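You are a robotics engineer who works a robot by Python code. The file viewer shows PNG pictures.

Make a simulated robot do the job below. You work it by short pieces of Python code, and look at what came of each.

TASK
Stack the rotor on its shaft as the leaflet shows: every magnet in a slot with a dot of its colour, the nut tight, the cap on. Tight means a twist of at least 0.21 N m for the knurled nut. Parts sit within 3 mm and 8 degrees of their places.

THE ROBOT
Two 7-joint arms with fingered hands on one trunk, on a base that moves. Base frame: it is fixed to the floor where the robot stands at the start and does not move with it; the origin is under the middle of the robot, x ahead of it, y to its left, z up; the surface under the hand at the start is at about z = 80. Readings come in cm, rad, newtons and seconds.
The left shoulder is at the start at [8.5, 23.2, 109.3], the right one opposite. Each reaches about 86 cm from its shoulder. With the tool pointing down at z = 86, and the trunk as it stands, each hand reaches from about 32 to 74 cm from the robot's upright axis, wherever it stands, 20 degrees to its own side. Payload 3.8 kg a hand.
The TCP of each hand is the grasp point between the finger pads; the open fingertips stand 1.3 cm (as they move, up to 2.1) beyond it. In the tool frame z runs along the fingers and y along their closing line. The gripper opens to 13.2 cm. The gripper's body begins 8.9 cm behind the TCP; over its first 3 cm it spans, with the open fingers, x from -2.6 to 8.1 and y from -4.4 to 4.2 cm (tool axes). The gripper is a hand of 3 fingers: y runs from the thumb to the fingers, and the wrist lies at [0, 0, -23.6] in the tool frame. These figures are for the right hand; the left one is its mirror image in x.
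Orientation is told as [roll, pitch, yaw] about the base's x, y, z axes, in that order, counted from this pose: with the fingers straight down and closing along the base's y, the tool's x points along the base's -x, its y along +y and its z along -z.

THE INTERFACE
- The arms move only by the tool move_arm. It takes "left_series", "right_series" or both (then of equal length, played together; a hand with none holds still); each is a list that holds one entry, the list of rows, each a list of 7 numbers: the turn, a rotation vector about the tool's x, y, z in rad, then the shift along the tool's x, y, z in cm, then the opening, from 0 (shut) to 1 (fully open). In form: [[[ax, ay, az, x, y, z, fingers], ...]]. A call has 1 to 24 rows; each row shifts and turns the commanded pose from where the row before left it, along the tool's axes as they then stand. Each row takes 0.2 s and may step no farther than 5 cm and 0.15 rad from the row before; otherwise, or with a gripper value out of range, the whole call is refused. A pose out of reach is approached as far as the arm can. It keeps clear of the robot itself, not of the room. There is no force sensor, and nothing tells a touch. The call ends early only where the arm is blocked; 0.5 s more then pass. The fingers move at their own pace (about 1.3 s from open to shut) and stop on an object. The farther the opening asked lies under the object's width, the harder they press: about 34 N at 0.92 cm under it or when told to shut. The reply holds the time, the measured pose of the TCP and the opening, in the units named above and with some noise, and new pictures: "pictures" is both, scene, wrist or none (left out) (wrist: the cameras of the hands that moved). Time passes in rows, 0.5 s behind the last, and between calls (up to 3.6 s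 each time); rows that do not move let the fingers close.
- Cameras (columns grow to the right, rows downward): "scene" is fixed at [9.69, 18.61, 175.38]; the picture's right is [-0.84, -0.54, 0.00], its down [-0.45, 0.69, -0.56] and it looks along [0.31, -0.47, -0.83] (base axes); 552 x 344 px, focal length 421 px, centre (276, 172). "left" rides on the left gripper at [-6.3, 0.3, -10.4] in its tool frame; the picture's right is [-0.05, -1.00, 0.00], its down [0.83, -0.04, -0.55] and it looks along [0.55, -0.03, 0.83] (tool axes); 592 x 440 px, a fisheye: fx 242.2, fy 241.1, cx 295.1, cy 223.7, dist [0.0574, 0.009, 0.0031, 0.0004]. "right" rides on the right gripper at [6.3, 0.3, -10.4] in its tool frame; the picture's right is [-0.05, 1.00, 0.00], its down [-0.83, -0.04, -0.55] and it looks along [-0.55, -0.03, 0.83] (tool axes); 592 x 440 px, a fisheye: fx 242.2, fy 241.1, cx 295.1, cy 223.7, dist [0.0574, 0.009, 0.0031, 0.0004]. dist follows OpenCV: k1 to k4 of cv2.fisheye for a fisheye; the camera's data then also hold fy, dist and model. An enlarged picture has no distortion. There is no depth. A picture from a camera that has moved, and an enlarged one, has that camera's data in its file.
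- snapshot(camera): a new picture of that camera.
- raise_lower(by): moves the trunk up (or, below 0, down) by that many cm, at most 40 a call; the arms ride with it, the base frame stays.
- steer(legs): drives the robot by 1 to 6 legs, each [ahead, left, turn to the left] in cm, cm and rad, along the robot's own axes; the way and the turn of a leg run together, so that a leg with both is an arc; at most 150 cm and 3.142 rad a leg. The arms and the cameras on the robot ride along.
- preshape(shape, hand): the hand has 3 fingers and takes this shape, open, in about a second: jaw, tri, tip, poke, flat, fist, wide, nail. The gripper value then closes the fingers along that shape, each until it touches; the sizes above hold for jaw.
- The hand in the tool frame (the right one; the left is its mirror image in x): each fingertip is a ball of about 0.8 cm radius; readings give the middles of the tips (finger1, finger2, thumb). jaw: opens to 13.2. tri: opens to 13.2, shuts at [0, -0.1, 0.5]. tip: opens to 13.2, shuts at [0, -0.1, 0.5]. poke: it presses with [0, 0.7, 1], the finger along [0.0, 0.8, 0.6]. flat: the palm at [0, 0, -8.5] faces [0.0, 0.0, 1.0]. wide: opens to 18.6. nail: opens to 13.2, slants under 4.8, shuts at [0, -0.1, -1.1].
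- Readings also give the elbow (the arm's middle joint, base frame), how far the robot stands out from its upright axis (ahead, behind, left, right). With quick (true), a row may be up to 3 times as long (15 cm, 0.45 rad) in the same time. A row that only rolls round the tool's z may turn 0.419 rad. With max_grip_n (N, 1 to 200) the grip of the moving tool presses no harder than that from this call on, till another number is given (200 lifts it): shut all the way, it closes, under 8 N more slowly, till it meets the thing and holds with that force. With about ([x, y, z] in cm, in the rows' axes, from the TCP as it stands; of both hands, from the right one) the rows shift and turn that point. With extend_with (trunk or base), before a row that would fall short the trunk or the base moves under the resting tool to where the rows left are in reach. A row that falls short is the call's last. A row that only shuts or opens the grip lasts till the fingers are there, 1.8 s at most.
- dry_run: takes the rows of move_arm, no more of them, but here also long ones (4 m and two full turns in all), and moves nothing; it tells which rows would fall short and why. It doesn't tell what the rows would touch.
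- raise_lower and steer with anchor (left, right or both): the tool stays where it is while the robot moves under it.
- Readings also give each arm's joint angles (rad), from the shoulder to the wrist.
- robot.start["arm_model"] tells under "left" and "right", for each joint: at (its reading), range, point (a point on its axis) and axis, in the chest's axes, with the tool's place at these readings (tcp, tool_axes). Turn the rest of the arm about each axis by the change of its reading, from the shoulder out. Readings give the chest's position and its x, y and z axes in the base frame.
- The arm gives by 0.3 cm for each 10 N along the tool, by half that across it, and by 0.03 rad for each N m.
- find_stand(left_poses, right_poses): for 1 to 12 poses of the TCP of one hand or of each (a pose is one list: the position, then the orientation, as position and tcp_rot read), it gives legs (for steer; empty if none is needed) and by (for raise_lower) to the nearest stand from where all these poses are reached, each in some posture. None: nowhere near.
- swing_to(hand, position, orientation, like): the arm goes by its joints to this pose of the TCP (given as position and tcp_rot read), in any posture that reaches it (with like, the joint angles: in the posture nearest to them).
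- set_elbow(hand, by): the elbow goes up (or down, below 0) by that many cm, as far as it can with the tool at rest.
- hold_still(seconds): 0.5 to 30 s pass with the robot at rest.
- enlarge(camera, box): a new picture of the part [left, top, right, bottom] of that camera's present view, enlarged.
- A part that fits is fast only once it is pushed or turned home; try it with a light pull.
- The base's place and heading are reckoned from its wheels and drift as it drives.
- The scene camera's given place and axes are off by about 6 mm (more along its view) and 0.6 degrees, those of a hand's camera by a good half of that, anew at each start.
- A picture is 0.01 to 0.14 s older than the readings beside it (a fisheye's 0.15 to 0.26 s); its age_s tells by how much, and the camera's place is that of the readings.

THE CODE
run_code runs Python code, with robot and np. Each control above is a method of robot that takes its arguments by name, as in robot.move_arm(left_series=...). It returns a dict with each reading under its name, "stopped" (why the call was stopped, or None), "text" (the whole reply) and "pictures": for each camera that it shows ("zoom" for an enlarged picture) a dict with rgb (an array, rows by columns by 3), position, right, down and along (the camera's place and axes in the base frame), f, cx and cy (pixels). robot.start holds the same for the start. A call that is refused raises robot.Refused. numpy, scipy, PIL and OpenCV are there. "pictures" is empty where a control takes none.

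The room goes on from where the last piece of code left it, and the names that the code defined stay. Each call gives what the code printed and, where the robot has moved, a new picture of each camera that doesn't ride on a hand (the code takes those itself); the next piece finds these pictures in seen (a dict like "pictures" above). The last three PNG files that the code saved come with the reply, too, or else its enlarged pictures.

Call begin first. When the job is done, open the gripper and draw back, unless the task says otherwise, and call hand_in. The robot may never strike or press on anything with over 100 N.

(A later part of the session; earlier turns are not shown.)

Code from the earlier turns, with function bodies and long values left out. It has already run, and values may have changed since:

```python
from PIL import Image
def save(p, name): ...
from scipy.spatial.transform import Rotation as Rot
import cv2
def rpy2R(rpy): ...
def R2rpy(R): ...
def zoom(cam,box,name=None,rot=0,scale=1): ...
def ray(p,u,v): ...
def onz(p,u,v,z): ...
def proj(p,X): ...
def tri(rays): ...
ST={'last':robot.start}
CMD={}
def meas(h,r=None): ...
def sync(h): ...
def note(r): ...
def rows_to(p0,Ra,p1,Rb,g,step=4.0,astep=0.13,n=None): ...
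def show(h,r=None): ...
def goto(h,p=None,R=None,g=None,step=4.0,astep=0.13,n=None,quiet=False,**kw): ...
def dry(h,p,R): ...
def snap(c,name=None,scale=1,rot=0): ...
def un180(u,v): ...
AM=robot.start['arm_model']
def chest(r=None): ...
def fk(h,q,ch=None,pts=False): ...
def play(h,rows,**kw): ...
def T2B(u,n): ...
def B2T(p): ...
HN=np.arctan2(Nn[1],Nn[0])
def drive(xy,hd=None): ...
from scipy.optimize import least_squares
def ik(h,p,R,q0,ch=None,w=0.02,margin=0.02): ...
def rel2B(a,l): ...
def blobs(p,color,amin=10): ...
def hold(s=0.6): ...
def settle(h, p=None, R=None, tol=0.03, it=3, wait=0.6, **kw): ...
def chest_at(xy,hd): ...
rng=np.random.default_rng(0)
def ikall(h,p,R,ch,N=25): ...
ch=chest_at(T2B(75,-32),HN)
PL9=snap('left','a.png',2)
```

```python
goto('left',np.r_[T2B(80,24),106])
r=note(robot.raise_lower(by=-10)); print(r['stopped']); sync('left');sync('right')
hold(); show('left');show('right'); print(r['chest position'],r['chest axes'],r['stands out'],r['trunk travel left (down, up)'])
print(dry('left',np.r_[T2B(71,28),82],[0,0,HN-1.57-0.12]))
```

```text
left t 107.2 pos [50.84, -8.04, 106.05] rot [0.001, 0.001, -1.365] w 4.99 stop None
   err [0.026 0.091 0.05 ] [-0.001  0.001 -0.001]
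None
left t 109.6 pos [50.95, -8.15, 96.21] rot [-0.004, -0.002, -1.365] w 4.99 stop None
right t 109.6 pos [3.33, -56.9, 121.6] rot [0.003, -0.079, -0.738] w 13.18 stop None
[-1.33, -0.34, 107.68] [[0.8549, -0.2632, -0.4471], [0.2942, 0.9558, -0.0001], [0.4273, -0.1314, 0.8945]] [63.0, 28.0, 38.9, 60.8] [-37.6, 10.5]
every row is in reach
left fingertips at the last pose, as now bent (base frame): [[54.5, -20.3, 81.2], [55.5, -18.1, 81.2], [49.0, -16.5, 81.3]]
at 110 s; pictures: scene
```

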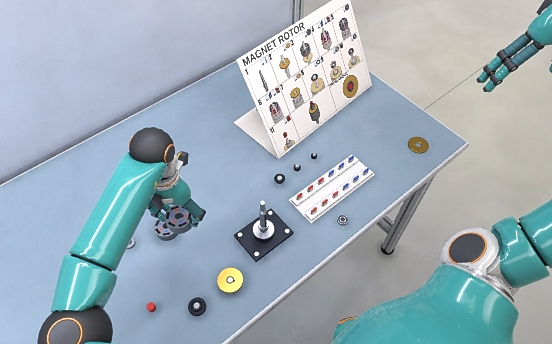

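```python
goto('left',np.r_[T2B(71,28),94],[0,0,HN-1.57-0.12],step=3)
goto('left',np.r_[T2B(71,28),84],step=2)
hold(); show('left')
e=meas('left')[0][2]-84
goto('left',np.r_[T2B(71,28),81.85-e],step=0.5)
hold(); show('left')
p=snap('left','a.png',1.5)
```

```text
left t 111.1 pos [52.06, -17.84, 93.86] rot [-0.004, 0.007, -1.997] w 4.99 stop None
   err [ 0.118  0.075 -0.14 ] [ 0.008  0.001 -0.003]
left t 112.5 pos [51.98, -17.99, 83.87] rot [-0.003, 0.006, -1.993] w 4.99 stop None
   err [ 0.038 -0.075 -0.13 ] [0.007 0.    0.001]
left t 113.1 pos [51.98, -17.98, 83.87] rot [-0.003, 0.006, -1.993] w 4.99 stop None
left t 114.5 pos [52.03, -17.93, 81.96] rot [0.001, 0.007, -1.993] w 4.96 stop None
   err [ 0.088 -0.015 -0.02 ] [ 0.006 -0.004  0.001]
left t 115.1 pos [52.03, -17.93, 81.96] rot [0.0, 0.007, -1.993] w 4.96 stop None
at 115 s; pictures: scene, a.png
```

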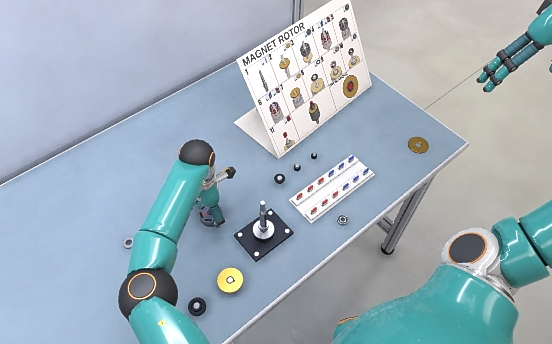

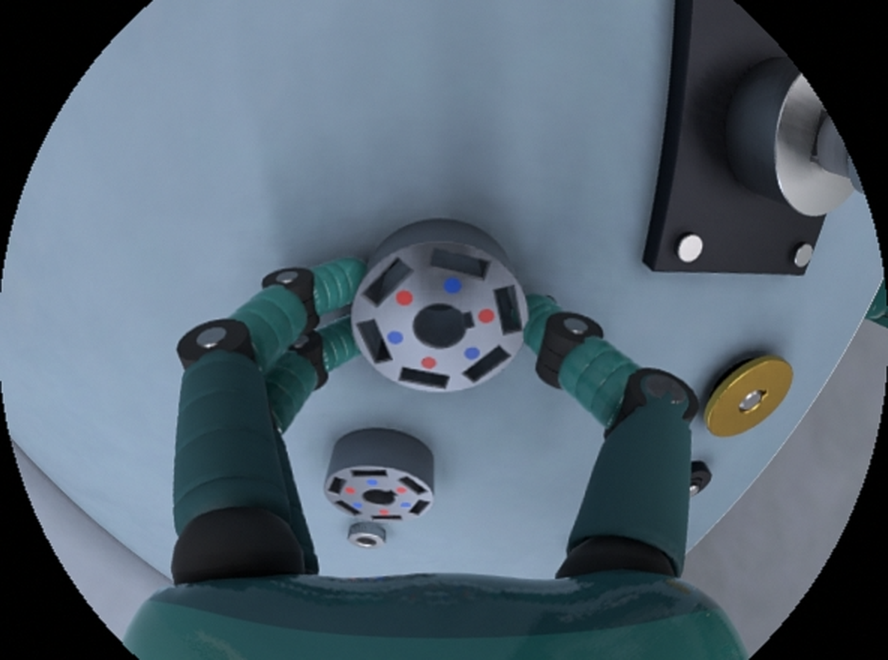

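```python
goto('left',g=0.58)
goto('left',np.r_[T2B(71,28),92],step=2.5)
hold()
p=snap('left','a.png',1.5)
print(ST['last']['text'])
```

```text
left t 117.0 pos [51.98, -17.93, 81.74] rot [-0.002, 0.006, -1.992] w 7.55 stop None
   err [ 0.038 -0.015 -0.24 ] [ 0.006 -0.001  0.002]
left t 118.6 pos [52.08, -17.87, 91.55] rot [-0.006, 0.003, -1.992] w 7.55 stop None
   err [ 0.138  0.045 -0.45 ] [0.005 0.004 0.002]
t: 119.2
left_position: [52.08, -17.87, 91.51]
left_tcp_rot: [-0.002, 0.006, -1.991]
left_width: 7.55
left_shape: jaw
left_fingertips: [[-1.17, 4.56, 0.57], [1.23, 4.6, 0.46], [0.03, -4.7, 0.39]]
left_joint angles: [2.108, 0.482, -1.262, 0.972, -1.52, 1.679, -2.311]
left_elbow: [39.69, 9.01, 112.1]
right_position: [3.32, -56.9, 121.57]
right_tcp_rot: [0.003, -0.079, -0.738]
right_width: 13.18
right_shape: jaw
right_fingertips: [[1.22, 7.43, 0.48], [-1.14, 7.36, 0.56], [-0.01, -7.46, 0.41]]
right_joint angles: [1.283, 2.56, -0.501, 1.489, -0.845, 2.005, 1.85]
right_elbow: [-19.68, -42.98, 128.58]
trunk travel left (down, up): [-37.6, 10.5]
robot x, y, heading: [-5.04, 0.56, -0.299]
stands out: [67.7, 28.0, 30.3, 60.9]
chest position: [-1.32, -0.35, 107.68]
chest axes: [[0.8548, -0.2631, -0.4473], [0.2941, 0.9558, 0.0], [0.4275, -0.1315, 0.8944]]
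at 119 s; pictures: scene, a.png
```

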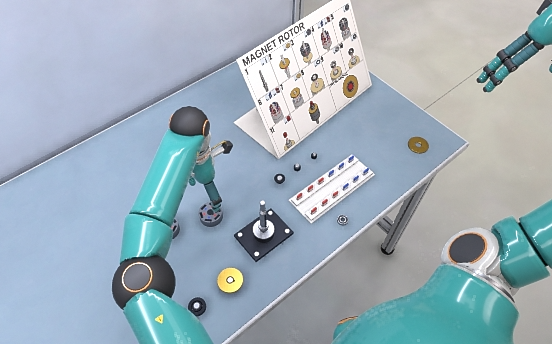

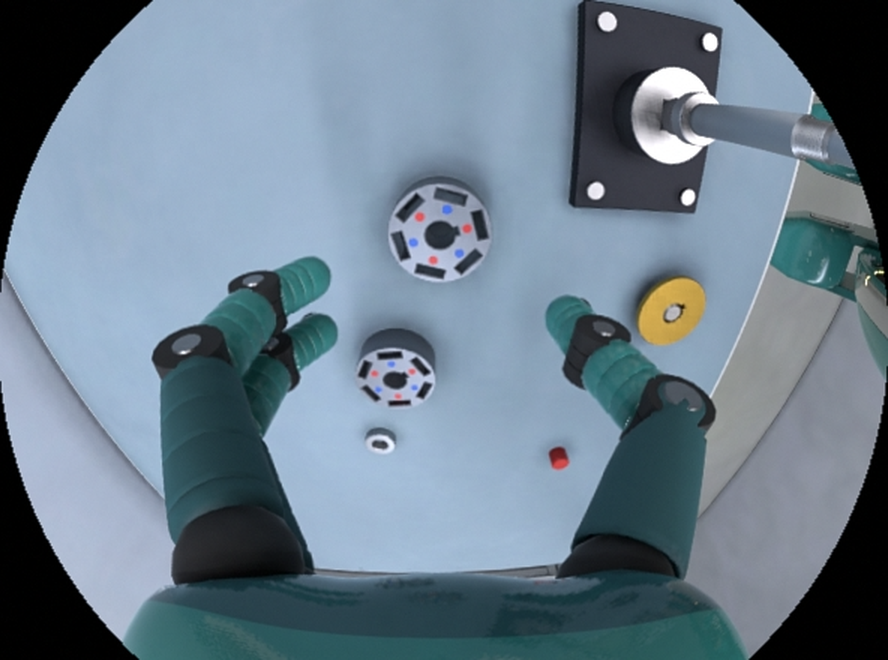

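```python
def zoomat(cam,X,rad,ref=None,name=None,scale=1,rot=0):
    # enlarge around world point X with half-size rad (cm)
    P=ref or camnow(cam)
    uv=proj(P,X); d=np.linalg.norm(np.array(X)-P['position'])
    hw=max(P['f']*rad/d, 50 if cam!='scene' else 30)
    W,H=(592,440) if cam!='scene' else (552,344)
    box=[max(0,uv[0]-hw),max(0,uv[1]-hw),min(W,uv[0]+hw),min(H,uv[1]+hw)]
    if box[2]-box[0]<20 or box[3]-box[1]<20: return None
    return zoom(cam,box,name,rot,scale)
MOUNT={'left':(np.array([-6.3,0.3,-10.4]),np.array([[-0.05,-1,0],[0.83,-0.04,-0.55],[0.55,-0.03,0.83]])),
       'right':(np.array([6.3,0.3,-10.4]),np.array([[-0.05,1,0],[-0.83,-0.04,-0.55],[-0.55,-0.03,0.83]]))}
def camnow(h,pose=None):
    p,R=pose or meas(h); t,A=MOUNT[h]
    return dict(position=p+R@t,right=R@A[0],down=R@A[1],along=R@A[2],f=242.2,fy=241.1,cx=295.1,cy=223.7,dist=np.array([0.0574,0.009,0.0031,0.0004]),model='fisheye')
def dots(p,amin=60):
    im=np.asarray(p['rgb']).astype(float); r,g,b=im[...,0],im[...,1],im[...,2]; out=[]
    for col,s in (('r',(r-(g+b)/2)),('b',(b-(g+r)/2))):
        sn=s/(r+g+b+30)*3
        n,lab,st,c=cv2.connectedComponentsWithStats((sn>(0.3 if col=='r' else 0.42)).astype(np.uint8))
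        for i in range(1,n):
            x,y,w,hh,a=st[i]
            if a<amin or x<4 or y<4 or x+w>im.shape[1]-4 or y+hh>im.shape[0]-4: continue
            m=(lab==i).astype(np.uint8)
            cnt=cv2.findContours(m,cv2.RETR_EXTERNAL,cv2.CHAIN_APPROX_NONE)[0][0]
            if len(cnt)<8: continue
            el=cv2.fitEllipse(cnt); ea=np.pi*(el[1][0]+1)*(el[1][1]+1)/4
            if not 0.9<a/ea<1.1: continue
            big=cv2.dilate(m,np.ones((7,7),np.uint8)); ring=(cv2.dilate(m,np.ones((11,11),np.uint8))-big)>0; inner=cv2.erode(m,np.ones((3,3),np.uint8))>0
            if inner.sum()<3: continue
            lo,hi=np.median(s[ring]),np.median(s[inner])
            wgt=np.clip(((s-lo)/(hi-lo)-0.25)/0.5,0,1)*big
            yy,xx=np.nonzero(wgt); ww=wgt[yy,xx]
            out.append((col,(xx*ww).sum()/ww.sum(),(yy*ww).sum()/ww.sum(),a))
    return out
def can(h,p,R):
    t=dry(h,p,R); return t.startswith('every row')
CAL=[]
CORE={'A':np.r_[T2B(81.9,31.4),82.4],'B':np.r_[T2B(71,28),82.4]}
def calshot(h):
    hold(0.8); s=''
    for k,X in CORE.items():
        z=zoomat(h,X,3.6)
        if z is None: continue
        d=dots(z); s+=f' {k}:{len(d)}'
        CAL.append(dict(h=h,core=k,cam={a:b for a,b in z.items() if a!='rgb'},rgb=z['rgb'],dots=d,tcp=meas(h),q=ST['last'][h+'_joint angles']))
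    print(h,meas(h)[0],ST['last'][h+'_tcp_rot'],s)
def tiny():
    Image.new('RGB',(8,8)).save('t.png')
goto('left',g=1.0,quiet=True,p=CMD['left'][0]+[0,0,3])
calshot('left')
for (u,n,z,rpy) in [(78,29,92,(0,0,-1.2)),(80,30,90,(0,0,-0.3)),(80,24,94,(0,-0.35,0)),(80,30,94,(0.3,0,0.3)),(82,30,91,(0,0,1.0)),(84,28,100,(0,0,1.8)),(84,30,90,(0,0,2.5)),(88,26,96,(-0.3,-0.2,1.5))]:
    R=Rot.from_euler('z',HN).as_matrix()@rpy2R(rpy); p=np.r_[T2B(u,n),z]
    if can('left',p,R):
        goto('left',p,R,quiet=True); calshot('left')
    else: print('skip',u,n,z,rpy)
```

```text
left [ 52.12 -17.92  94.65] [-0.002, 0.006, -1.991]  A:7 B:6
left [ 55.17 -11.63  91.82] [0.0, 0.006, -1.506]  A:7 B:6
left [56.55 -9.98 89.84] [0.006, 0.006, -0.608]  A:7 B:6
left [50.86 -8.13 93.78] [0.003, -0.346, -0.308]  A:7 B:6
left [ 56.59 -10.    93.78] [0.305, -0.001, -0.002]  A:7 B:4
left [57.3  -7.91 90.82] [0.004, -0.007, 0.693]  A:7 B:6
left [55.91 -5.72 99.78] [-0.005, -0.004, 1.497]  A:7 B:6
left [57.73 -6.13 89.84] [0.0, -0.002, 2.196]  A:7 B:2
left [55.42 -1.17 95.94] [-0.296, -0.205, 1.193]  A:7 B:6
at 140 s; pictures: scene, 165_zoom.png, 169_zoom.png, 170_zoom.png
```

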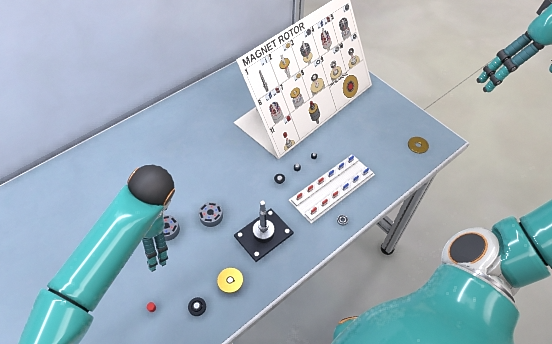

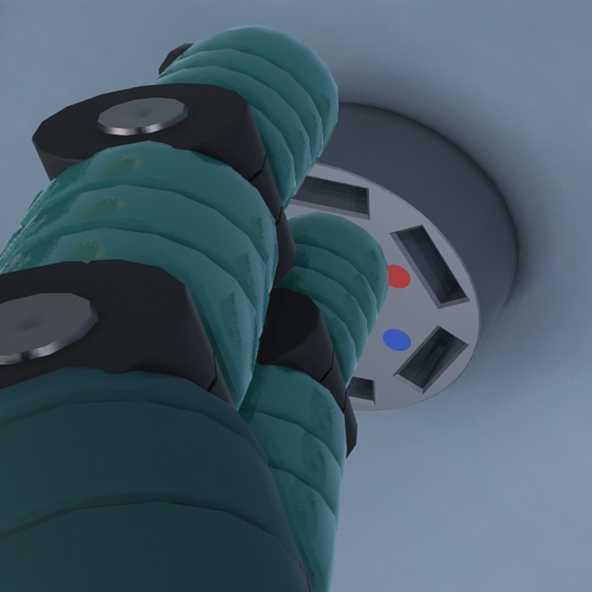

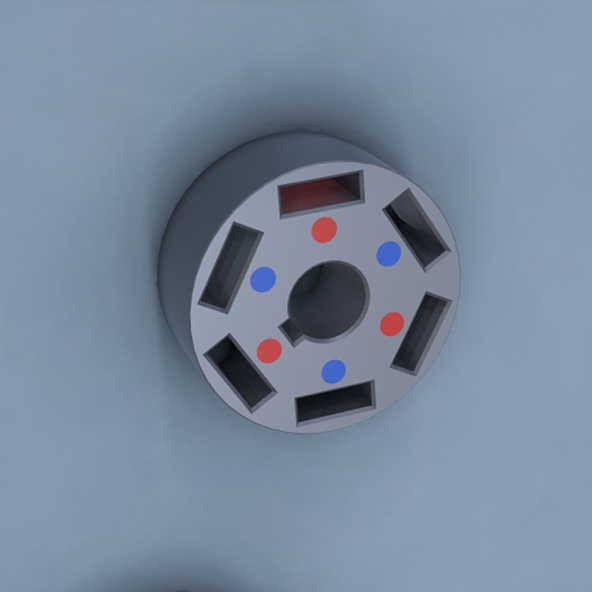

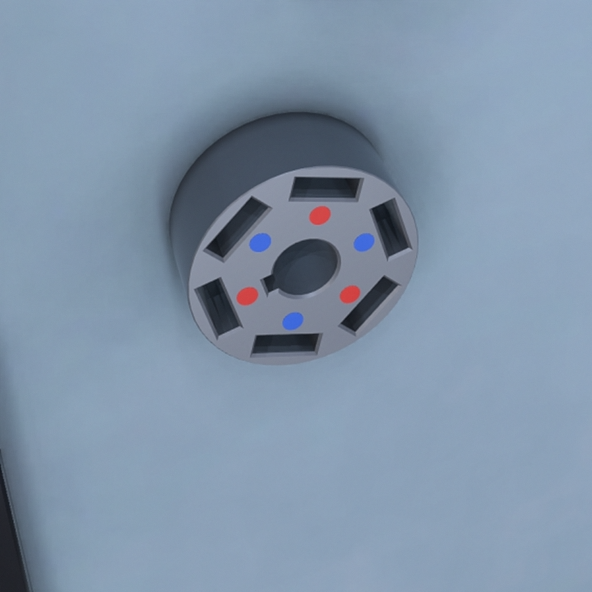

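```python
def sheet(ims,name,cols=3,size=400):
    rows=(len(ims)+cols-1)//cols
    S=Image.new('RGB',(cols*size,rows*size))
    for i,im in enumerate(ims):
        im=Image.fromarray(np.asarray(im).astype(np.uint8)); k=size/max(im.size)
        S.paste(im.resize((int(im.width*k),int(im.height*k)),Image.LANCZOS),((i%cols)*size,(i//cols)*size))
    S.save(name)
sheet([c['rgb'] for c in CAL if c['core']=='A'],'a.png',3,480)
print([c['dots'] for c in CAL if c['core']=='A'][2])
```

```text
[('r', np.float64(337.45363837021694), np.float64(155.94576185463012), np.int32(1407)), ('r', np.float64(144.22048821570306), np.float64(272.98684395217373), np.int32(1412)), ('r', np.float64(209.42900343710204), np.float64(301.0171461727206), np.int32(1197)), ('r', np.float64(396.6015051276913), np.float64(349.9545943342641), np.int32(1120)), ('b', np.float64(226.6441190489809), np.float64(188.06757421495166), np.int32(1398)), ('b', np.float64(422.5463028820756), np.float64(242.00138717311995), np.int32(1300)), ('b', np.float64(293.934626564331), np.float64(377.1482861476495), np.int32(1100))]
at 140 s; pictures: a.png
```

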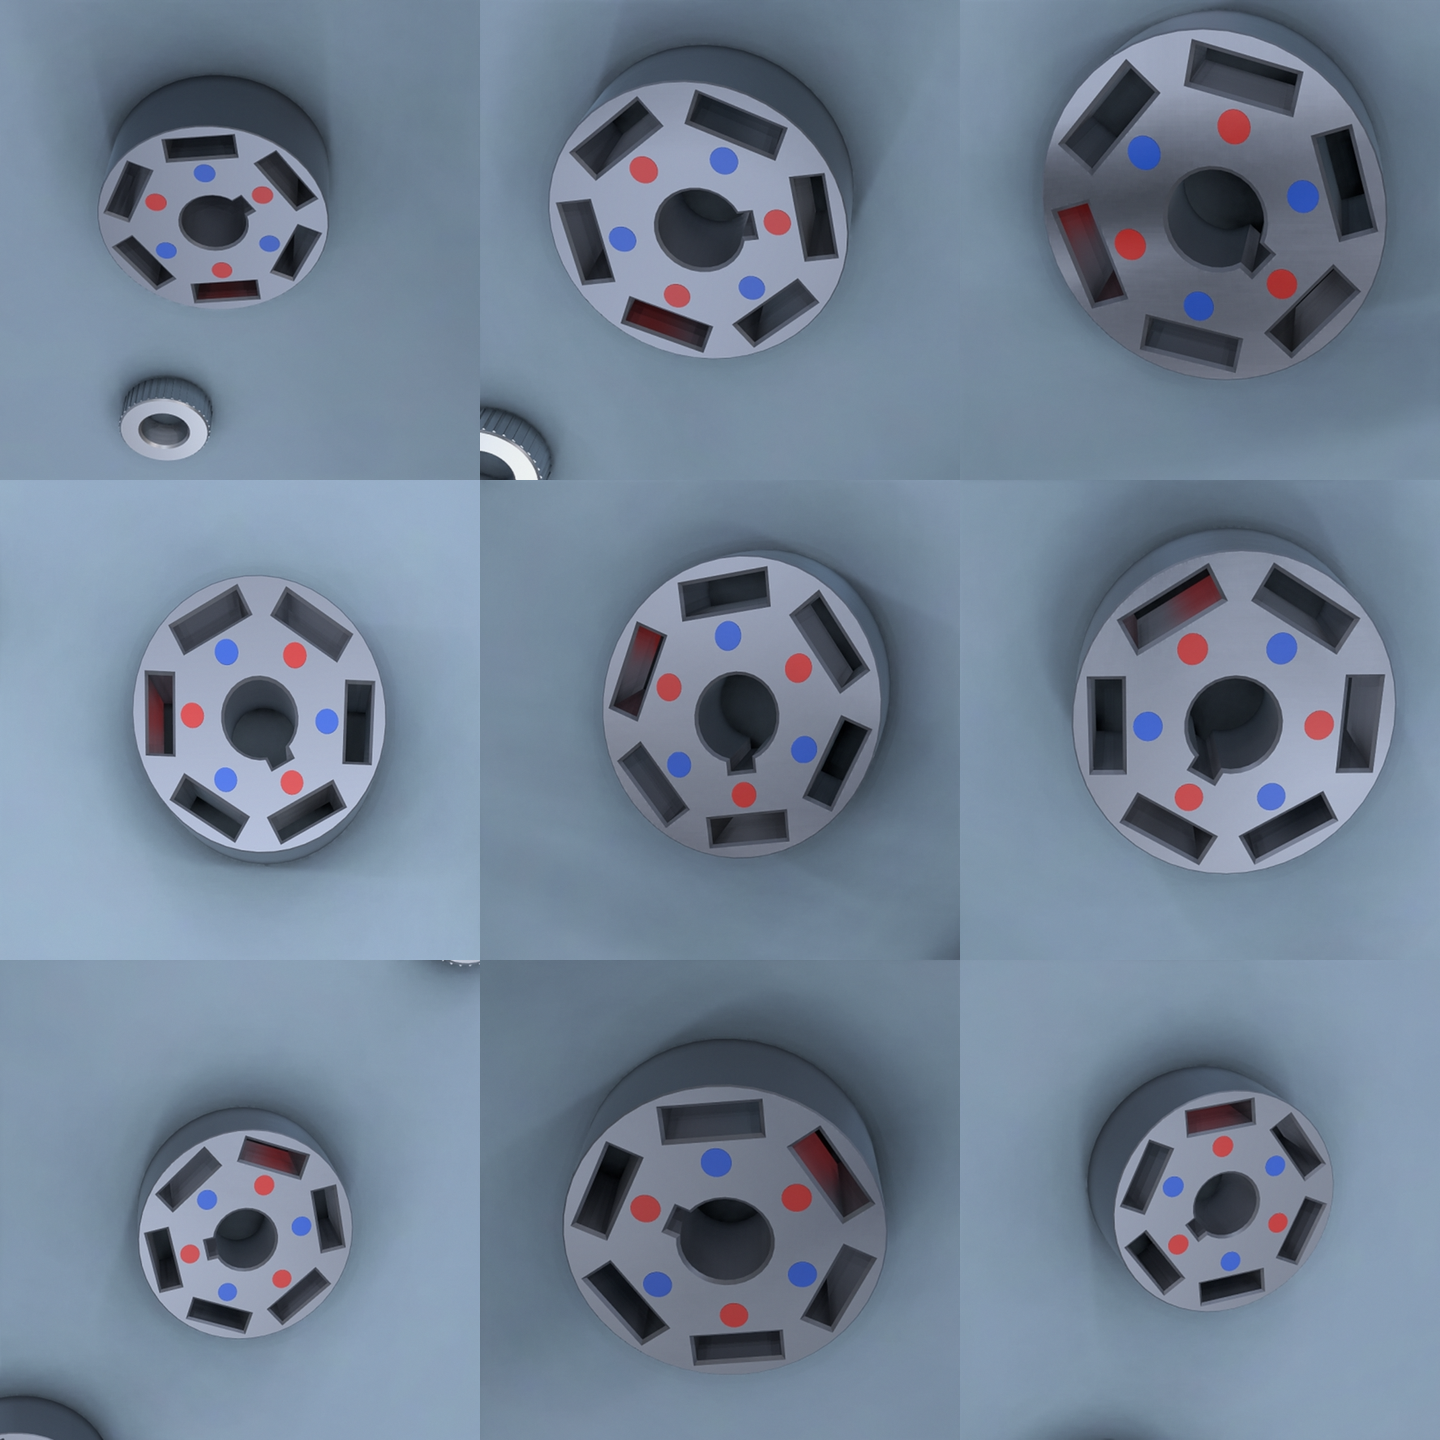

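```python
def RH(rpy): return Rot.from_euler('z',HN).as_matrix()@rpy2R(rpy)
def go(h,p,R=None,**kw):
    if R is None: R=CMD[h][1]
    t=dry(h,p,R)
    if not t.startswith('every row'): raise RuntimeError(t)
    return goto(h,p,R,**kw)
def TP(u,n,z): return np.r_[T2B(u,n),z]
go('left',TP(110,12,104),RH((0,0,1.57)))
go('right',TP(35,5,112),RH((0,0,0.6)))
print(ST['last']['right_joint angles'],ST['last']['right_elbow'])
go('right',TP(60,20,104),RH((0,0,1.5)))
print(ST['last']['right_joint angles'],ST['last']['right_elbow'])
print([l for l in ST['last']['text'].split('\n') if 'allow' in l])
```

```text
left t 141.9 pos [48.66, 23.67, 104.02] rot [0.003, -0.001, 1.266] w 13.2 stop None
   err [ 0.33  -0.415  0.02 ] [ 0.002  0.003 -0.   ]
right t 143.9 pos [19.45, -45.39, 111.93] rot [0.005, -0.003, 0.304] w 13.18 stop None
   err [ 0.217  0.004 -0.07 ] [ 0.006 -0.001  0.008]
[0.688, 2.307, 0.169, 1.78, -0.785, 1.752, 1.435] [-9.38, -48.61, 128.24]
Traceback (most recent call last):
  File "code35", line 11, in <module>
    go('right',TP(60,20,104),RH((0,0,1.5)))
    ~~^^^^^^^^^^^^^^^^^^^^^^^^^^^^^^^^^^^^^
  File "code35", line 5, in go
    if not t.startswith('every row'): raise RuntimeError(t)
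                                      ^^^^^^^^^^^^^^^^^^^^^
RuntimeError: right hand would fall short: row 8, 9, 10 (row 8: joint 2 at its end (1 is at the shoulder); short by 2.6 cm and 0.087 rad; another posture of the arm reaches the last pose; with extend_with the robot looks for a place from which the rows are in reach)
right fingertips at the last pose, as now bent (base frame): [[33.6, -24.5, 103.4], [34.5, -22.2, 103.4], [48.0, -28.7, 103.6]]
at 144 s; pictures: scene
```

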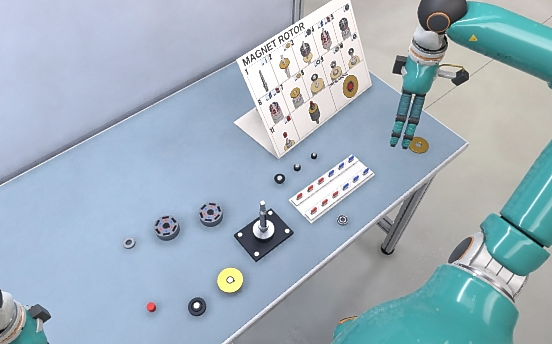

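```python
p=TP(48,10,108); R=RH((0,0,1.5))
q,e=ik('right',p,R,np.array([2.0,0.9,-1.5,1.6,-1.2,1.6,1.2])); print(q,e,fk('right',q,pts=True)[2][3])
q0=np.array(ST['last']['right_joint angles'])
for s in np.linspace(0,1,6):
    pp,RR,P=fk('right',q0+(q-q0)*s,pts=True); print(B2T(pp),round(pp[2],1),R2rpy(RR),B2T(P[3]),round(P[3][2]))
```

```text
[ 2.329  1.471 -1.232  1.925 -1.048  1.868  1.147] 1.3216190100679903e-05 [  6.031 -52.198 121.504]
[35.05   5.187] 111.9 [ 0.007 -0.001  0.304] [ 23.693 -21.46 ] 128
[33.047  5.035] 110.0 [ 0.089 -0.104  0.355] [ 20.042 -21.968] 123
[34.397  6.276] 107.7 [ 0.15  -0.174  0.493] [ 18.171 -19.347] 119
[38.326  8.089] 106.4 [ 0.153 -0.198  0.704] [ 18.392 -14.605] 117
[43.387  9.47 ] 106.5 [ 0.094 -0.148  0.958] [20.654 -9.4  ] 118
[48. 10.] 108.0 [0.    0.    1.196] [24.561 -5.565] 122
at 144 s; pictures: none, as the robot has not moved
```

```python
q,e=ik('right',p,R,np.array([2.0,0.9,-1.5,1.6,-1.2,1.6,1.2]),w=0.02)
r=note(robot.swing_to(hand='right',position=[float(x) for x in p],orientation=[float(x) for x in R2rpy(R)],like=[float(x) for x in q])); hold(); sync('right')
show('right'); print(ST['last']['right_joint angles'],ST['last']['right_elbow'])
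for (u,n,z,yw) in [(64,14.5,102,0),(64,14.5,88,0),(64,14.5,88,3.1),(64,14.5,102,3.1),(82,31,82,0),(71,28,82,0),(79,10,82,0),(91,34,82,0),(95,17,82,0),(33,9,83,0),(11,8,81,0),(45,5,81,0)]:
    print((u,n,z,yw),dry('right',TP(u,n,z),RH((0,0,yw))).split('\n')[0])
```

```text
right t 148.4 pos [27.84, -34.45, 107.99] rot [-0.001, 0.0, 1.195] w 13.18 stop None
[2.33, 1.47, -1.222, 1.922, -1.049, 1.876, 1.15] [6.14, -52.24, 121.39]
(64, 14.5, 102, 0) every row is in reach
(64, 14.5, 88, 0) every row is in reach
(64, 14.5, 88, 3.1) every row is in reach
(64, 14.5, 102, 3.1) every row is in reach
(82, 31, 82, 0) right hand would fall short: row 10 (row 10: the arm is stretched; short by 2.0 cm and 0.052 rad; the last pose is in reach with the trunk moved by -15.0 cm; with extend_with the robot looks for a place from which the rows are in reach)
(71, 28, 82, 0) every row is in reach
(79, 10, 82, 0) every row is in reach
(91, 34, 82, 0) right hand would fall short: row 8, 9, 10 (row 8: the arm is stretched; short by 0.3 cm and 0.0 rad; no clear posture reaches the last pose from here; it does with the base 20.0 cm ahead and 0.0 to the left; with extend_with the robot looks for a place from which the rows are in reach)
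(95, 17, 82, 0) every row is in reach
(33, 9, 83, 0) every row is in reach
(11, 8, 81, 0) every row is in reach
(45, 5, 81, 0) every row is in reach
at 148 s; pictures: scene
```

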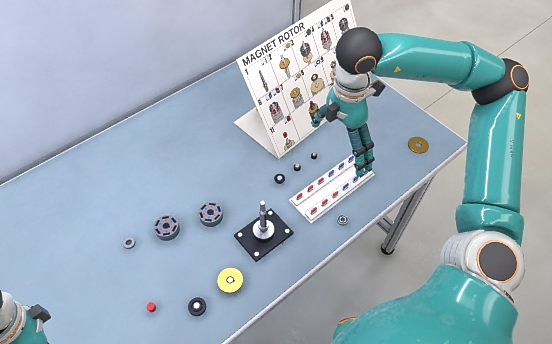

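```python
go('right',TP(66,25,103),RH((0,0,1.0)),quiet=True); calshot('right')
for (u,n,z,rpy) in [(72,27,92,(0,0,0.1)),(73,27,88,(0,0,0.3)),(74,28,95,(0,0.3,0.2)),(74,28,94,(0.3,0,0.2)),(73,28,94,(-0.3,-0.2,0.4)),(72,28,90,(0,0,1.4)),(72,28,96,(0,0,2.2)),(72,28,89,(0,0,3.1)),(72,26,96,(0,-0.35,3.1)),(72,28,92,(0,0,4.0)),(72,28,90,(0,0,4.8)),(70,27,100,(0.25,0,3.8)),(70,27,101,(0,0,2.0))]:
    R=RH(rpy); p=TP(u,n,z)
    if can('right',p,R):
        goto('right',p,R,quiet=True); calshot('right')
    else: print('skip',u,n,z,rpy)
print(ST['last']['right_joint angles'],ST['last']['right_elbow'])
tiny()
```

```text
right [ 47.53 -21.77 102.93] [-0.002, 0.004, 0.698]  A:7 B:6
right [ 51.32 -16.54  92.1 ] [-0.002, 0.002, -0.203]  A:7 B:6
right [ 51.69 -15.78  88.07] [0.0, 0.004, -0.006]  A:7 B:6
skip 74 28 95 (0, 0.3, 0.2)
right [ 52.9  -15.09  94.01] [0.294, 0.003, -0.098]  A:7 B:6
right [ 52.59 -15.89  94.05] [-0.3, -0.199, 0.095]  A:7 B:6
right [ 52.41 -16.99  90.07] [0.004, -0.001, 1.097]  A:6 B:6
right [ 52.34 -16.91  96.06] [0.004, -0.002, 1.894]  A:7 B:6
right [ 52.23 -16.89  89.05] [0.001, -0.001, 2.799]  A:6 B:6
skip 72 26 96 (0, -0.35, 3.1)
right [ 52.13 -16.84  92.1 ] [0.004, 0.0, -2.586]  A:7 B:6
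right [ 52.49 -16.96  89.91] [0.001, -0.002, -1.782]  A:7 B:6
right [ 50.69 -18.55 100.  ] [0.251, 0.003, -2.783]  A:7 B:6
right [ 50.7  -18.53 101.1 ] [0.005, 0.001, 1.7]  A:7 B:6
[2.297, 0.611, -1.372, 1.016, -1.307, 1.744, 0.499] [25.61, -33.63, 119.1]
at 179 s; pictures: scene, t.png
```

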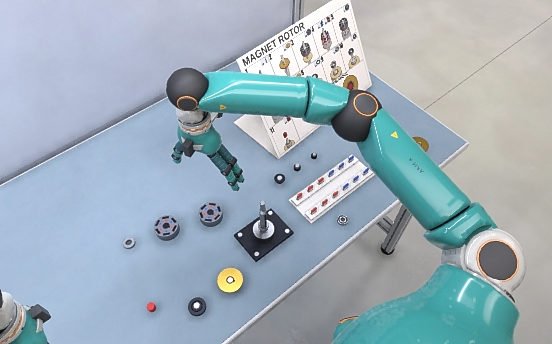

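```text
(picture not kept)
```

```python
HE={'left':np.zeros(6),'right':np.zeros(6)}
def corr(p,h,he=None):
    he=HE[h] if he is None else he
    M=np.array([p['right'],p['down'],p['along']],float).T
    u_,s_,vt=np.linalg.svd(M); M=u_@vt
    M2=M@Rot.from_rotvec(he[3:]).as_matrix()
    q=dict(p); q['position']=np.array(p['position'])+M@he[:3]; q['right'],q['down'],q['along']=M2.T
    return q
def coredots(c,ang,rad):
    a=ang+np.arange(6)*np.pi/3
    return np.c_[c[0]+rad*np.cos(a),c[1]+rad*np.sin(a),np.full(6,c[2])]
# initial estimates
init={}
for k in 'AB':
    c=[c for c in CAL if c['core']==k and c['h']=='right'][2]
    P=[(d[0],onz(c['cam'],d[1],d[2],82.4)) for d in c['dots']]
    ctr=np.mean([x for col,x in P if col=='b'],0)
    a=[np.arctan2(*(x-ctr)[1::-1]) for col,x in P if col=='r' and abs(np.linalg.norm(x-ctr)-1.55)<0.2]
    ang=min(a,key=lambda t:abs((t-(HN+np.pi)+np.pi)%(2*np.pi)-np.pi))
    init[k]=np.r_[ctr,ang]; print(k,init[k],B2T(ctr))
OBS=[]
for ci,c in enumerate(CAL):
    D=coredots(init[c['core']][:3],init[c['core']][3],1.55)
    W=[onz(c['cam'],d[1],d[2],82.4) for d in c['dots']]
    bl=[w for w,d in zip(W,c['dots']) if d[0]=='b']
    if len(bl)!=3: continue
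    sh=np.mean(bl,0)-init[c['core']][:3]
    for d,w in zip(c['dots'],W):
        e=np.linalg.norm(D-(w-sh),axis=1); j=e.argmin()
        if e[j]<0.3 and (j%2==0)==(d[0]=='r'): OBS.append((ci,j,d[1],d[2]))
print(len(OBS))
def resid(x,per=False):
    he={'left':x[:6],'right':x[6:12]}; cs={'A':x[12:16],'B':x[16:20]}; rad=x[20]; out=[];cache={}
    for ci,j,u,v in OBS:
        c=CAL[ci]
        if ci not in cache:
            cam=corr(c['cam'],c['h'],he[c['h']]); D=coredots(cs[c['core']][:3],cs[c['core']][3],rad)
            cache[ci]=(proj(cam,D),np.linalg.norm(D[0]-cam['position'])/cam['f'])
        uv,k=cache[ci]; out.append((uv[j]-[u,v])*k)
    return np.array(out) if per else np.ravel(out)
x0=np.r_[np.zeros(12),init['A'],init['B'],1.55]
s=least_squares(resid,x0); x=s.x
print('rms cm',np.sqrt(np.mean(s.fun**2)));print(x[:6],x[6:12],x[12:16],x[16:20],x[20],sep='\n')
r_=resid(x,True)
for ci,c in enumerate(CAL):
    m=[i for i,o in enumerate(OBS) if o[0]==ci]
    if m: print(c['h'],c['core'],r_[m].mean(0),r_[m].std(0))
```

```text
A [59.591 -9.151 82.4   -2.912] [81.649 32.681]
B [ 52.398 -18.344  82.4     3.041] [70.727 28.564]
240
rms cm 0.10142626404234427
[-0.14  -0.065 -0.512 -0.008  0.016  0.001]
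[ 0.191 -0.152  0.359  0.006  0.008 -0.002]
[59.041 -9.004 82.466 -2.906]
[ 52.096 -17.923  82.543   3.047]
1.5709019735868763
left A [-0.114 -0.126] [0.003 0.003]
left B [-0.103 -0.041] [0.002 0.001]
left A [-0.185 -0.081] [0.006 0.001]
left B [-0.195 -0.052] [0.006 0.007]
left A [ 0.141 -0.026] [0.007 0.005]
left B [0.208 0.033] [0.014 0.005]
left A [-0.003 -0.004] [0.005 0.003]
left B [-0.048 -0.007] [0.006 0.003]
left A [-0.123  0.075] [0.01  0.013]
left A [0.143 0.03 ] [0.009 0.01 ]
left B [ 0.12  -0.012] [0.006 0.007]
left A [0.13  0.186] [0.004 0.008]
left B [0.121 0.17 ] [0.002 0.007]
left A [0.129 0.102] [0.016 0.017]
left A [-0.128 -0.092] [0.009 0.009]
left B [-0.091 -0.151] [0.008 0.009]
right A [-0.056  0.076] [0.004 0.007]
right B [-0.043  0.036] [0.005 0.007]
right A [-0.023 -0.032] [0.006 0.009]
right B [-0.048 -0.026] [0.007 0.011]
right A [-0.016 -0.055] [0.001 0.007]
right B [-0.014 -0.059] [0.006 0.01 ]
right A [0.047 0.013] [0.004 0.006]
right B [ 0.035 -0.03 ] [0.01  0.012]
right A [0.059 0.02 ] [0.005 0.01 ]
right B [0.04  0.006] [0.005 0.01 ]
right A [0.059 0.02 ] [0.007 0.011]
right B [ 0.072 -0.045] [0.008 0.013]
right A [0.073 0.05 ] [0.002 0.005]
right B [0.065 0.049] [0.001 0.003]
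right A [0.111 0.062] [0.009 0.006]
right B [0.053 0.068] [0.002 0.004]
right A [-0.014  0.253] [0.022 0.043]
right B [-0.101  0.096] [0.004 0.003]
right A [-0.194 -0.109] [0.017 0.006]
right B [-0.123 -0.047] [0.01  0.012]
right A [-0.009 -0.306] [0.006 0.013]
right B [-0.036 -0.177] [0.007 0.013]
right A [0.036 0.11 ] [0.005 0.006]
right B [0.072 0.112] [0.005 0.006]
at 179 s; pictures: none, as the robot has not moved
```

```python
CH0=chest()
def jac(h,q,ch):
    m=AM[h]; T=np.eye(4); out=[]; cp,cR=ch
    for i in range(7):
        a=np.array(m['axis'][i]);a=a/np.linalg.norm(a);pt=np.array(m['point'][i])
        out.append((cp+cR@(T[:3,:3]@pt+T[:3,3]),cR@T[:3,:3]@a))
        Ri=Rot.from_rotvec(a*(q[i]-m['at'][i])).as_matrix()
        Ti=np.eye(4);Ti[:3,:3]=Ri;Ti[:3,3]=pt-Ri@pt; T=T@Ti
    return out
def jcorr(p,J,dq):
    q=dict(p); pos=np.array(p['position'],float); w=np.zeros(3); dp=np.zeros(3)
    for (pt,a),d in zip(J,dq): w+=a*d; dp+=np.cross(a*d,pos-pt)
    Rw=Rot.from_rotvec(w).as_matrix()
    q['position']=pos+dp
    for k in ('right','down','along'): q[k]=Rw@np.array(p[k])
    return q
for c in CAL:
    c['J']=jac(c['h'],c['q'],CH0)
    pp,RR=fk(c['h'],c['q'],CH0)
    if c['core']=='A': print(c['h'],pp-c['tcp'][0],Rot.from_matrix(RR@c['tcp'][1].T).as_rotvec(),c['q'])
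def fit(h,sig=0.01):
    O=[o for o in OBS if CAL[o[0]]['h']==h]
    def resid(x,per=False):
        cs={'A':x[6:10],'B':np.r_[x[10:12],x[8],x[12]]}; rad=x[13]; out=[];cache={}
        for ci,j,u,v in O:
            c=CAL[ci]
            if ci not in cache:
                cam=corr(jcorr(c['cam'],c['J'],x[14:21]),h,x[:6]); D=coredots(cs[c['core']][:3],cs[c['core']][3],rad)
                cache[ci]=(proj(cam,D),np.linalg.norm(D[0]-cam['position'])/cam['f'])
            uv,k=cache[ci]; out.append((uv[j]-[u,v])*k)
        return np.array(out) if per else np.r_[np.ravel(out),x[14:21]/sig*0.05,x[:3]/0.35*0.05,x[3:6]/0.006*0.05]
    s=least_squares(resid,np.r_[np.zeros(6),init['A'],init['B'][[0,1,3]],1.55,np.zeros(7)]); x=s.x
    r_=resid(x,True); print(h,'rms',np.sqrt(np.mean(r_**2)),'\n he',x[:6],'\n cores',x[6:14],'\n dq',x[14:])
    for ci,c in enumerate(CAL):
        m=[i for i,o in enumerate(O) if o[0]==ci]
        if m: print('  ',c['core'],r_[m].mean(0),end='')
    print(); return x
xl=fit('left');xr=fit('right')
```

```text
left [ 0.026 -0.037  0.31 ] [-0.001 -0.002 -0.003] [2.159, 0.48, -1.246, 0.935, -1.499, 1.726, -2.33]
left [-0.033 -0.108  0.278] [-0.    -0.003 -0.001] [2.068, 0.654, -1.257, 1.094, -1.51, 1.684, -1.88]
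left [ 0.062 -0.054  0.168] [-0.002 -0.001  0.001] [2.032, 0.682, -1.276, 1.087, -1.518, 1.649, -1.026]
left [ 0.033 -0.091  0.236] [-0.002 -0.003  0.   ] [2.046, 0.949, -1.253, 1.805, -1.733, 1.541, -0.262]
left [0.082 0.028 0.336] [-0.001 -0.001  0.001] [2.185, 0.421, -1.391, 0.674, -1.58, 1.908, -0.579]
left [ 0.02  -0.097  0.336] [-0.001 -0.003  0.002] [2.032, 0.738, -1.262, 1.124, -1.517, 1.667, 0.26]
left [0.066 0.104 0.219] [0.    0.001 0.002] [2.155, 0.826, -1.225, 1.171, -1.431, 1.805, 1.077]
left [ 0.151 -0.04   0.254] [-0.002 -0.001  0.001] [2.014, 0.789, -1.288, 1.159, -1.497, 1.634, 1.742]
left [-0.036 -0.075 -0.123] [ 0.    -0.001 -0.001] [2.117, 1.035, -1.342, 1.716, -1.695, 1.637, 1.028]
right [ 0.037 -0.04   0.143] [ 0.001 -0.    -0.001] [2.325, 0.77, -1.391, 1.208, -1.25, 1.747, 1.548]
right [ 0.001 -0.15  -0.065] [ 0.002 -0.001  0.001] [2.234, 0.576, -1.541, 1.094, -1.269, 1.524, 2.45]
right [ 0.027 -0.018 -0.057] [ 0.    -0.002 -0.002] [2.173, 0.534, -1.548, 1.08, -1.312, 1.471, 2.269]
right [ 0.069 -0.06   0.103] [ 0.002 -0.    -0.001] [2.155, 0.641, -1.395, 1.042, -1.155, 1.442, 2.236]
right [-0.026 -0.086  0.085] [-0.001 -0.002  0.001] [2.351, 0.518, -1.639, 1.251, -1.508, 1.51, 2.412]
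right [-0.146  0.069  0.079] [-0.002  0.     0.   ] [2.173, 0.543, -1.485, 1.037, -1.339, 1.538, 1.126]
right [-0.063 -0.051  0.063] [-0.    -0.001  0.004] [2.238, 0.539, -1.405, 0.97, -1.339, 1.662, 0.298]
right [-0.033 -0.139  0.029] [-0.002  0.001 -0.002] [2.112, 0.539, -1.396, 1.051, -1.431, 1.571, -0.557]
right [ 0.062 -0.129 -0.011] [ 0.     0.001 -0.   ] [2.14, 0.541, -1.344, 1.035, -1.44, 1.634, -1.461]
right [-0.117 -0.004  0.169] [ 0.001 -0.001  0.   ] [2.098, 0.531, -1.328, 1.038, -1.478, 1.616, -2.264]
right [ 0.125 -0.065  0.045] [-0.001  0.001 -0.001] [2.318, 0.569, -1.414, 1.14, -1.494, 1.766, -1.176]
right [-0.028 -0.07  -0.054] [0.001 0.001 0.002] [2.297, 0.611, -1.372, 1.016, -1.307, 1.744, 0.499]
left rms 0.06708630002060041 
 he [-0.144  0.    -0.188 -0.005  0.014  0.014] 
 cores [ 58.29  -10.783  83.231  -2.953  51.023 -19.264   2.999   1.555] 
 dq [ 0.022 -0.03  -0.004 -0.014  0.009 -0.003 -0.012]
   A [ 0.044 -0.032]   B [ 0.087 -0.028]   A [-0.121 -0.018]   B [-0.113 -0.02 ]   A [0.136 0.045]   B [0.14  0.056]   A [-0.055 -0.046]   B [-0.06  -0.006]   A [-0.113  0.039]   A [ 0.029 -0.009]   B [-0.016 -0.093]   A [0.076 0.047]   B [0.07  0.008]   A [ 0.037 -0.021]   A [-0.07   0.055]   B [-0.062  0.018]
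right rms 0.05267688196190781 
 he [ 0.267 -0.174  0.44   0.006  0.003  0.008] 
 cores [ 59.563  -8.652  82.345  -2.927  52.458 -17.393   3.024   1.565] 
 dq [ 0.004 -0.015 -0.01  -0.016  0.006 -0.012  0.009]
   A [-0.009 -0.037]   B [-0.014 -0.07 ]   A [-0.016 -0.059]   B [-0.035 -0.022]   A [ 0.002 -0.013]   B [0.017 0.011]   A [-0.012  0.118]   B [-0.027  0.113]   A [-0.022 -0.042]   B [-0.007 -0.012]   A [0.015 0.055]   B [ 0.005 -0.008]   A [0.019 0.03 ]   B [0.001 0.   ]   A [-0.028 -0.032]   B [ 0.007 -0.019]   A [0.04  0.141]   B [-0.031  0.046]   A [-0.043 -0.077]   B [-0.013 -0.004]   A [ 0.066 -0.134]   B [-0.031 -0.089]   A [0.04  0.086]   B [0.056 0.068]
at 179 s; pictures: none, as the robot has not moved
```

```python
HE['right']=x[6:12].copy(); HE['left']=x[:6].copy()
def fitcore(z,h,c0,ang0,rad=1.565,he=None):
    cam=corr(z,h,he); d=dots(z)
    W=[onz(cam,a[1],a[2],c0[2]) for a in d]
    D=coredots(c0,ang0,rad); use=[]
    bl=[w for w,a in zip(W,d) if a[0]=='b']
    sh=np.mean(bl,0)-c0 if len(bl)==3 else np.zeros(3)
    for a,w in zip(d,W):
        e=np.linalg.norm(D-(w-sh),axis=1); j=e.argmin()
        if e[j]<0.45 and (j%2==0)==(a[0]=='r'): use.append((j,a[1],a[2]))
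    use=np.array(use); J=use[:,0].astype(int)
    s=least_squares(lambda x:(proj(cam,coredots(x[:3],x[3],rad))[J]-use[:,1:]).ravel(),np.r_[c0,ang0])
    return s.x,np.sqrt(np.mean(s.fun**2)),len(J)
go('right',TP(71,28,88),RH((0,0,0.2)),quiet=True)
cB=x[16:20].copy()
base=CMD['right'][0].copy(); log=[]
for d in [(0,0,0),(.05,0,0),(.1,0,0),(.15,0,0),(.2,0,0),(.3,0,0),(.2,0,0),(.15,0,0),(.1,0,0),(0,0,0),(0,.1,0),(0,.2,0),(0,.3,0),(0,.2,0),(0,.1,0),(0,0,0),(0,0,-.3),(0,0,-.6),(0,0,-.9),(0,0,-.6),(0,0,0)]:
    goto('right',base+d,quiet=True); hold(0.7)
    z=zoomat('right',cB[:3],3.2); f,rm,n=fitcore(z,'right',cB[:3],cB[3])
    pm=meas('right')[0]
    if not log: f0=f.copy(); pm0=pm.copy()
    log.append((d,pm,f))
    print(np.array(d),'read',pm-pm0,'true',(pm-pm0)-(f-f0)[:3],'ang',round(f[3]-f0[3],4),round(rm,2),n,ST['last']['right_tcp_rot'])
tiny()
```

```text
[0 0 0] read [0. 0. 0.] true [0. 0. 0.] ang 0.0 0.16 6 [0.001, 0.005, -0.098]
[0.05 0.   0.  ] read [0.09 0.12 0.05] true [-0.041  0.043  0.031] ang -0.0003 0.12 6 [0.001, 0.005, -0.098]
[0.1 0.  0. ] read [0.09 0.12 0.05] true [-0.039  0.039  0.031] ang -0.0003 0.13 6 [0.001, 0.005, -0.098]
[0.15 0.   0.  ] read [0.09 0.12 0.05] true [-0.039  0.04   0.033] ang -0.0003 0.13 6 [0.001, 0.005, -0.098]
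[0.2 0.  0. ] read [0.34 0.01 0.03] true [ 0.256 -0.126 -0.035] ang 0.0009 0.14 6 [0.001, 0.005, -0.098]
[0.3 0.  0. ] read [0.4  0.14 0.1 ] true [0.35  0.154 0.122] ang 0.0013 0.13 6 [0.001, 0.005, -0.098]
[0.2 0.  0. ] read [ 0.28 -0.02 -0.04] true [ 0.117 -0.101  0.01 ] ang -0.0006 0.13 6 [0.001, 0.005, -0.098]
[0.15 0.   0.  ] read [ 0.28 -0.01 -0.05] true [ 0.113 -0.091 -0.009] ang -0.0006 0.12 6 [0.001, 0.005, -0.098]
[0.1 0.  0. ] read [ 0.2  -0.07 -0.04] true [ 0.153 -0.19  -0.023] ang 0.0006 0.15 6 [0.001, 0.005, -0.098]
[0 0 0] read [-0.06  0.02  0.04] true [-0.159 -0.073  0.067] ang 0.0022 0.14 6 [0.001, 0.005, -0.098]
[0.  0.1 0. ] read [ 0.08  0.21 -0.12] true [ 0.048  0.089 -0.133] ang 0.0012 0.16 6 [0.001, 0.005, -0.098]
[0.  0.2 0. ] read [ 0.03  0.29 -0.11] true [-0.077  0.204 -0.131] ang 0.0022 0.13 6 [0.001, 0.005, -0.098]
[0.  0.3 0. ] read [0.14 0.26 0.07] true [0.098 0.187 0.182] ang 0.0007 0.15 6 [0.001, 0.005, -0.098]
[0.  0.2 0. ] read [0.14 0.25 0.07] true [0.091 0.176 0.185] ang 0.0007 0.15 6 [0.001, 0.005, -0.098]
[0.  0.1 0. ] read [0.18 0.04 0.06] true [ 0.039 -0.039 -0.076] ang 0.001 0.13 6 [0.001, 0.005, -0.098]
[0 0 0] read [ 0.03 -0.06  0.13] true [ 0.01  -0.135  0.06 ] ang 0.0009 0.15 6 [0.001, 0.005, -0.098]
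[ 0.   0.  -0.3] read [ 0.08  0.08 -0.22] true [ 0.023  0.131 -0.278] ang 0.0007 0.15 6 [0.001, 0.005, -0.098]
[ 0.   0.  -0.6] read [ 0.   -0.06 -0.52] true [-0.012 -0.115 -0.618] ang -0.0001 0.14 6 [0.001, 0.005, -0.098]
[ 0.   0.  -0.9] read [ 0.09 -0.05 -0.88] true [ 0.061 -0.025 -0.886] ang -0.0001 0.18 6 [0.001, 0.005, -0.098]
[ 0.   0.  -0.6] read [-0.01  0.05 -0.58] true [-0.051 -0.071 -0.72 ] ang -0.0006 0.14 6 [0.001, 0.005, -0.098]
[0 0 0] read [-0.08 -0.03  0.18] true [-0.105 -0.117  0.175] ang 0.0012 0.15 6 [0.001, 0.005, -0.098]
at 206 s; pictures: scene, t.png
```

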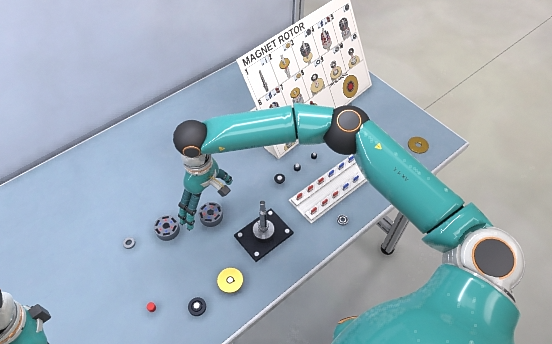

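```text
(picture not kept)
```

```python
def probe(d,rv=(0,0,0),n=None,wait=0.7,tag=''):
    goto('right',base+d,Rot.from_rotvec(rv).as_matrix()@Rbase,quiet=True,n=n); hold(wait)
    z=zoomat('right',cB[:3],3.2); f,rm,k=fitcore(z,'right',cB[:3],cB[3])
    pm=meas('right')[0]; q=np.array(ST['last']['right_joint angles'])
    print(np.array(d),'read',pm-pm0,'true',(pm-pm0)-(f-f0)[:3],'dq',np.round((q-q00)*1000).astype(int),np.round((z['along']-al0)*1e4).astype(int),ST['last']['chest position'],tag)
Rbase=CMD['right'][1].copy(); q00=np.array(ST['last']['right_joint angles']); al0=zoomat('right',cB[:3],3.2)['along']
for i in range(3): probe((0,0,0))
for k in range(1,13): probe((0.03*k,0,0))
for k in range(3): probe((0.36,0,0),rv=(0,0,0.01*(k+1)),tag='rot')
for k in range(3): probe((0.36,0,-0.5),n=5,tag='n5'); probe((0.36,0,0),n=5,tag='n5')
tiny()
```

```text
[0 0 0] read [-0.08 -0.03  0.17] true [-0.094 -0.116  0.16 ] dq [0 0 0 0 0 0 0] [-1  0 -1] [-1.43, -0.31, 107.85] 
[0 0 0] read [-0.08 -0.03  0.18] true [-0.094 -0.115  0.163] dq [0 0 0 0 0 0 0] [-1  0 -1] [-1.43, -0.31, 107.85] 
[0 0 0] read [-0.08 -0.03  0.18] true [-0.094 -0.117  0.163] dq [0 0 0 0 0 0 0] [-1  0 -1] [-1.43, -0.31, 107.85] 
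[0.03 0.   0.  ] read [0.09 0.18 0.13] true [0.012 0.066 0.057] dq [ 2 -4  2 -7  0  4 -4] [  4 -16   4] [-1.43, -0.31, 107.85] 
[0.06 0.   0.  ] read [0.09 0.17 0.13] true [0.013 0.061 0.055] dq [ 2 -4  2 -7  0  4 -4] [  4 -16   3] [-1.43, -0.31, 107.85] 
[0.09 0.   0.  ] read [0.13 0.13 0.1 ] true [-0.019  0.025  0.181] dq [ 0 -4  2 -8  0  4 -5] [  8 -15   6] [-1.43, -0.31, 107.85] 
[0.12 0.   0.  ] read [0.13 0.12 0.09] true [-0.017  0.009  0.178] dq [ 0 -4  2 -8  0  4 -5] [  7 -15   5] [-1.43, -0.31, 107.85] 
[0.15 0.   0.  ] read [ 0.13 -0.04  0.11] true [ 0.072 -0.21   0.037] dq [  0  -4   2 -12   0   4  -9] [-3 -4 -2] [-1.43, -0.31, 107.85] 
[0.18 0.   0.  ] read [ 0.13 -0.04  0.12] true [ 0.073 -0.208  0.04 ] dq [  0  -4   2 -12   0   4  -9] [-2 -4 -2] [-1.43, -0.31, 107.85] 
[0.21 0.   0.  ] read [0.25 0.13 0.14] true [0.228 0.02  0.1  ] dq [  0  -9   2 -19   0   5 -12] [-5 -7 -3] [-1.43, -0.31, 107.85] 
[0.24 0.   0.  ] read [0.26 0.12 0.14] true [0.242 0.01  0.103] dq [  0  -9   2 -19   0   5 -12] [-5 -8 -2] [-1.43, -0.31, 107.85] 
[0.27 0.   0.  ] read [0.29 0.13 0.17] true [0.27  0.017 0.129] dq [  0  -9   2 -22   0   5 -14] [-5 -7 -3] [-1.43, -0.31, 107.85] 
[0.3 0.  0. ] read [0.35 0.03 0.03] true [ 0.23  -0.03  -0.131] dq [  0 -12   2 -29   0   7 -16] [ 5 -4  3] [-1.43, -0.31, 107.85] 
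[0.33 0.   0.  ] read [0.35 0.02 0.03] true [ 0.224 -0.046 -0.13 ] dq [  0 -12   2 -29   0   7 -16] [ 5 -6  4] [-1.43, -0.31, 107.85] 
[0.36 0.   0.  ] read [0.36 0.07 0.19] true [0.245 0.014 0.121] dq [ -2 -14   2 -31   0   5 -19] [  7 -12   5] [-1.43, -0.31, 107.85] 
[0.36 0.   0.  ] read [0.53 0.02 0.16] true [ 0.36  -0.129  0.161] dq [  0 -12   4 -31   0   7 -28] [ 0 19 -2] [-1.43, -0.31, 107.85] rot
[0.36 0.   0.  ] read [0.51 0.03 0.05] true [ 0.446  0.002 -0.017] dq [ -2 -14   4 -31  -2   5 -37] [24 92  7] [-1.43, -0.31, 107.85] rot
[0.36 0.   0.  ] read [0.51 0.04 0.05] true [ 0.498 -0.047  0.156] dq [ -2 -14   4 -31  -2   7 -46] [ 24 113   5] [-1.43, -0.31, 107.85] rot
[ 0.36  0.   -0.5 ] read [ 0.47 -0.07 -0.5 ] true [ 0.242 -0.14  -0.535] dq [ -7 -16   0 -31  -3  -2 -14] [  0 -47   4] [-1.43, -0.31, 107.85] n5
[0.36 0.   0.  ] read [0.39 0.08 0.17] true [ 0.37  -0.072  0.296] dq [ -2 -14   2 -33   0   7 -16] [  2 -17   3] [-1.43, -0.31, 107.85] n5
[ 0.36  0.   -0.5 ] read [ 0.3  -0.07 -0.37] true [ 0.249 -0.061 -0.36 ] dq [ -7 -16   0 -31  -3   0 -14] [ -8 -29  -3] [-1.43, -0.31, 107.85] n5
[0.36 0.   0.  ] read [ 0.44 -0.08  0.07] true [ 0.303 -0.155  0.127] dq [ -2 -14   2 -33   0   7 -16] [-17 -38  -8] [-1.43, -0.31, 107.85] n5
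[ 0.36  0.   -0.5 ] read [ 0.34 -0.04 -0.28] true [ 0.215 -0.109 -0.379] dq [ -9 -12   0 -24  -3  -2 -11] [-17 -30 -10] [-1.43, -0.31, 107.85] n5
[0.36 0.   0.  ] read [0.42 0.02 0.02] true [ 0.429 -0.159  0.038] dq [ -2 -14   4 -33  -2   7 -16] [-14 -15  -8] [-1.43, -0.31, 107.85] n5
at 238 s; pictures: scene, t.png
```

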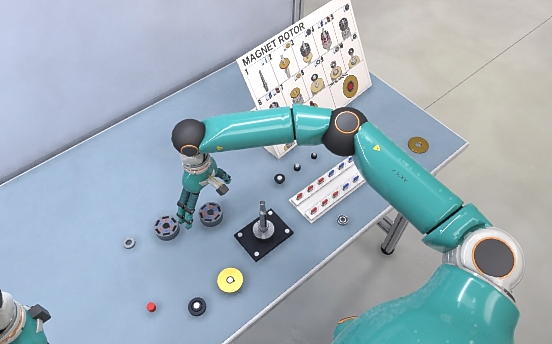

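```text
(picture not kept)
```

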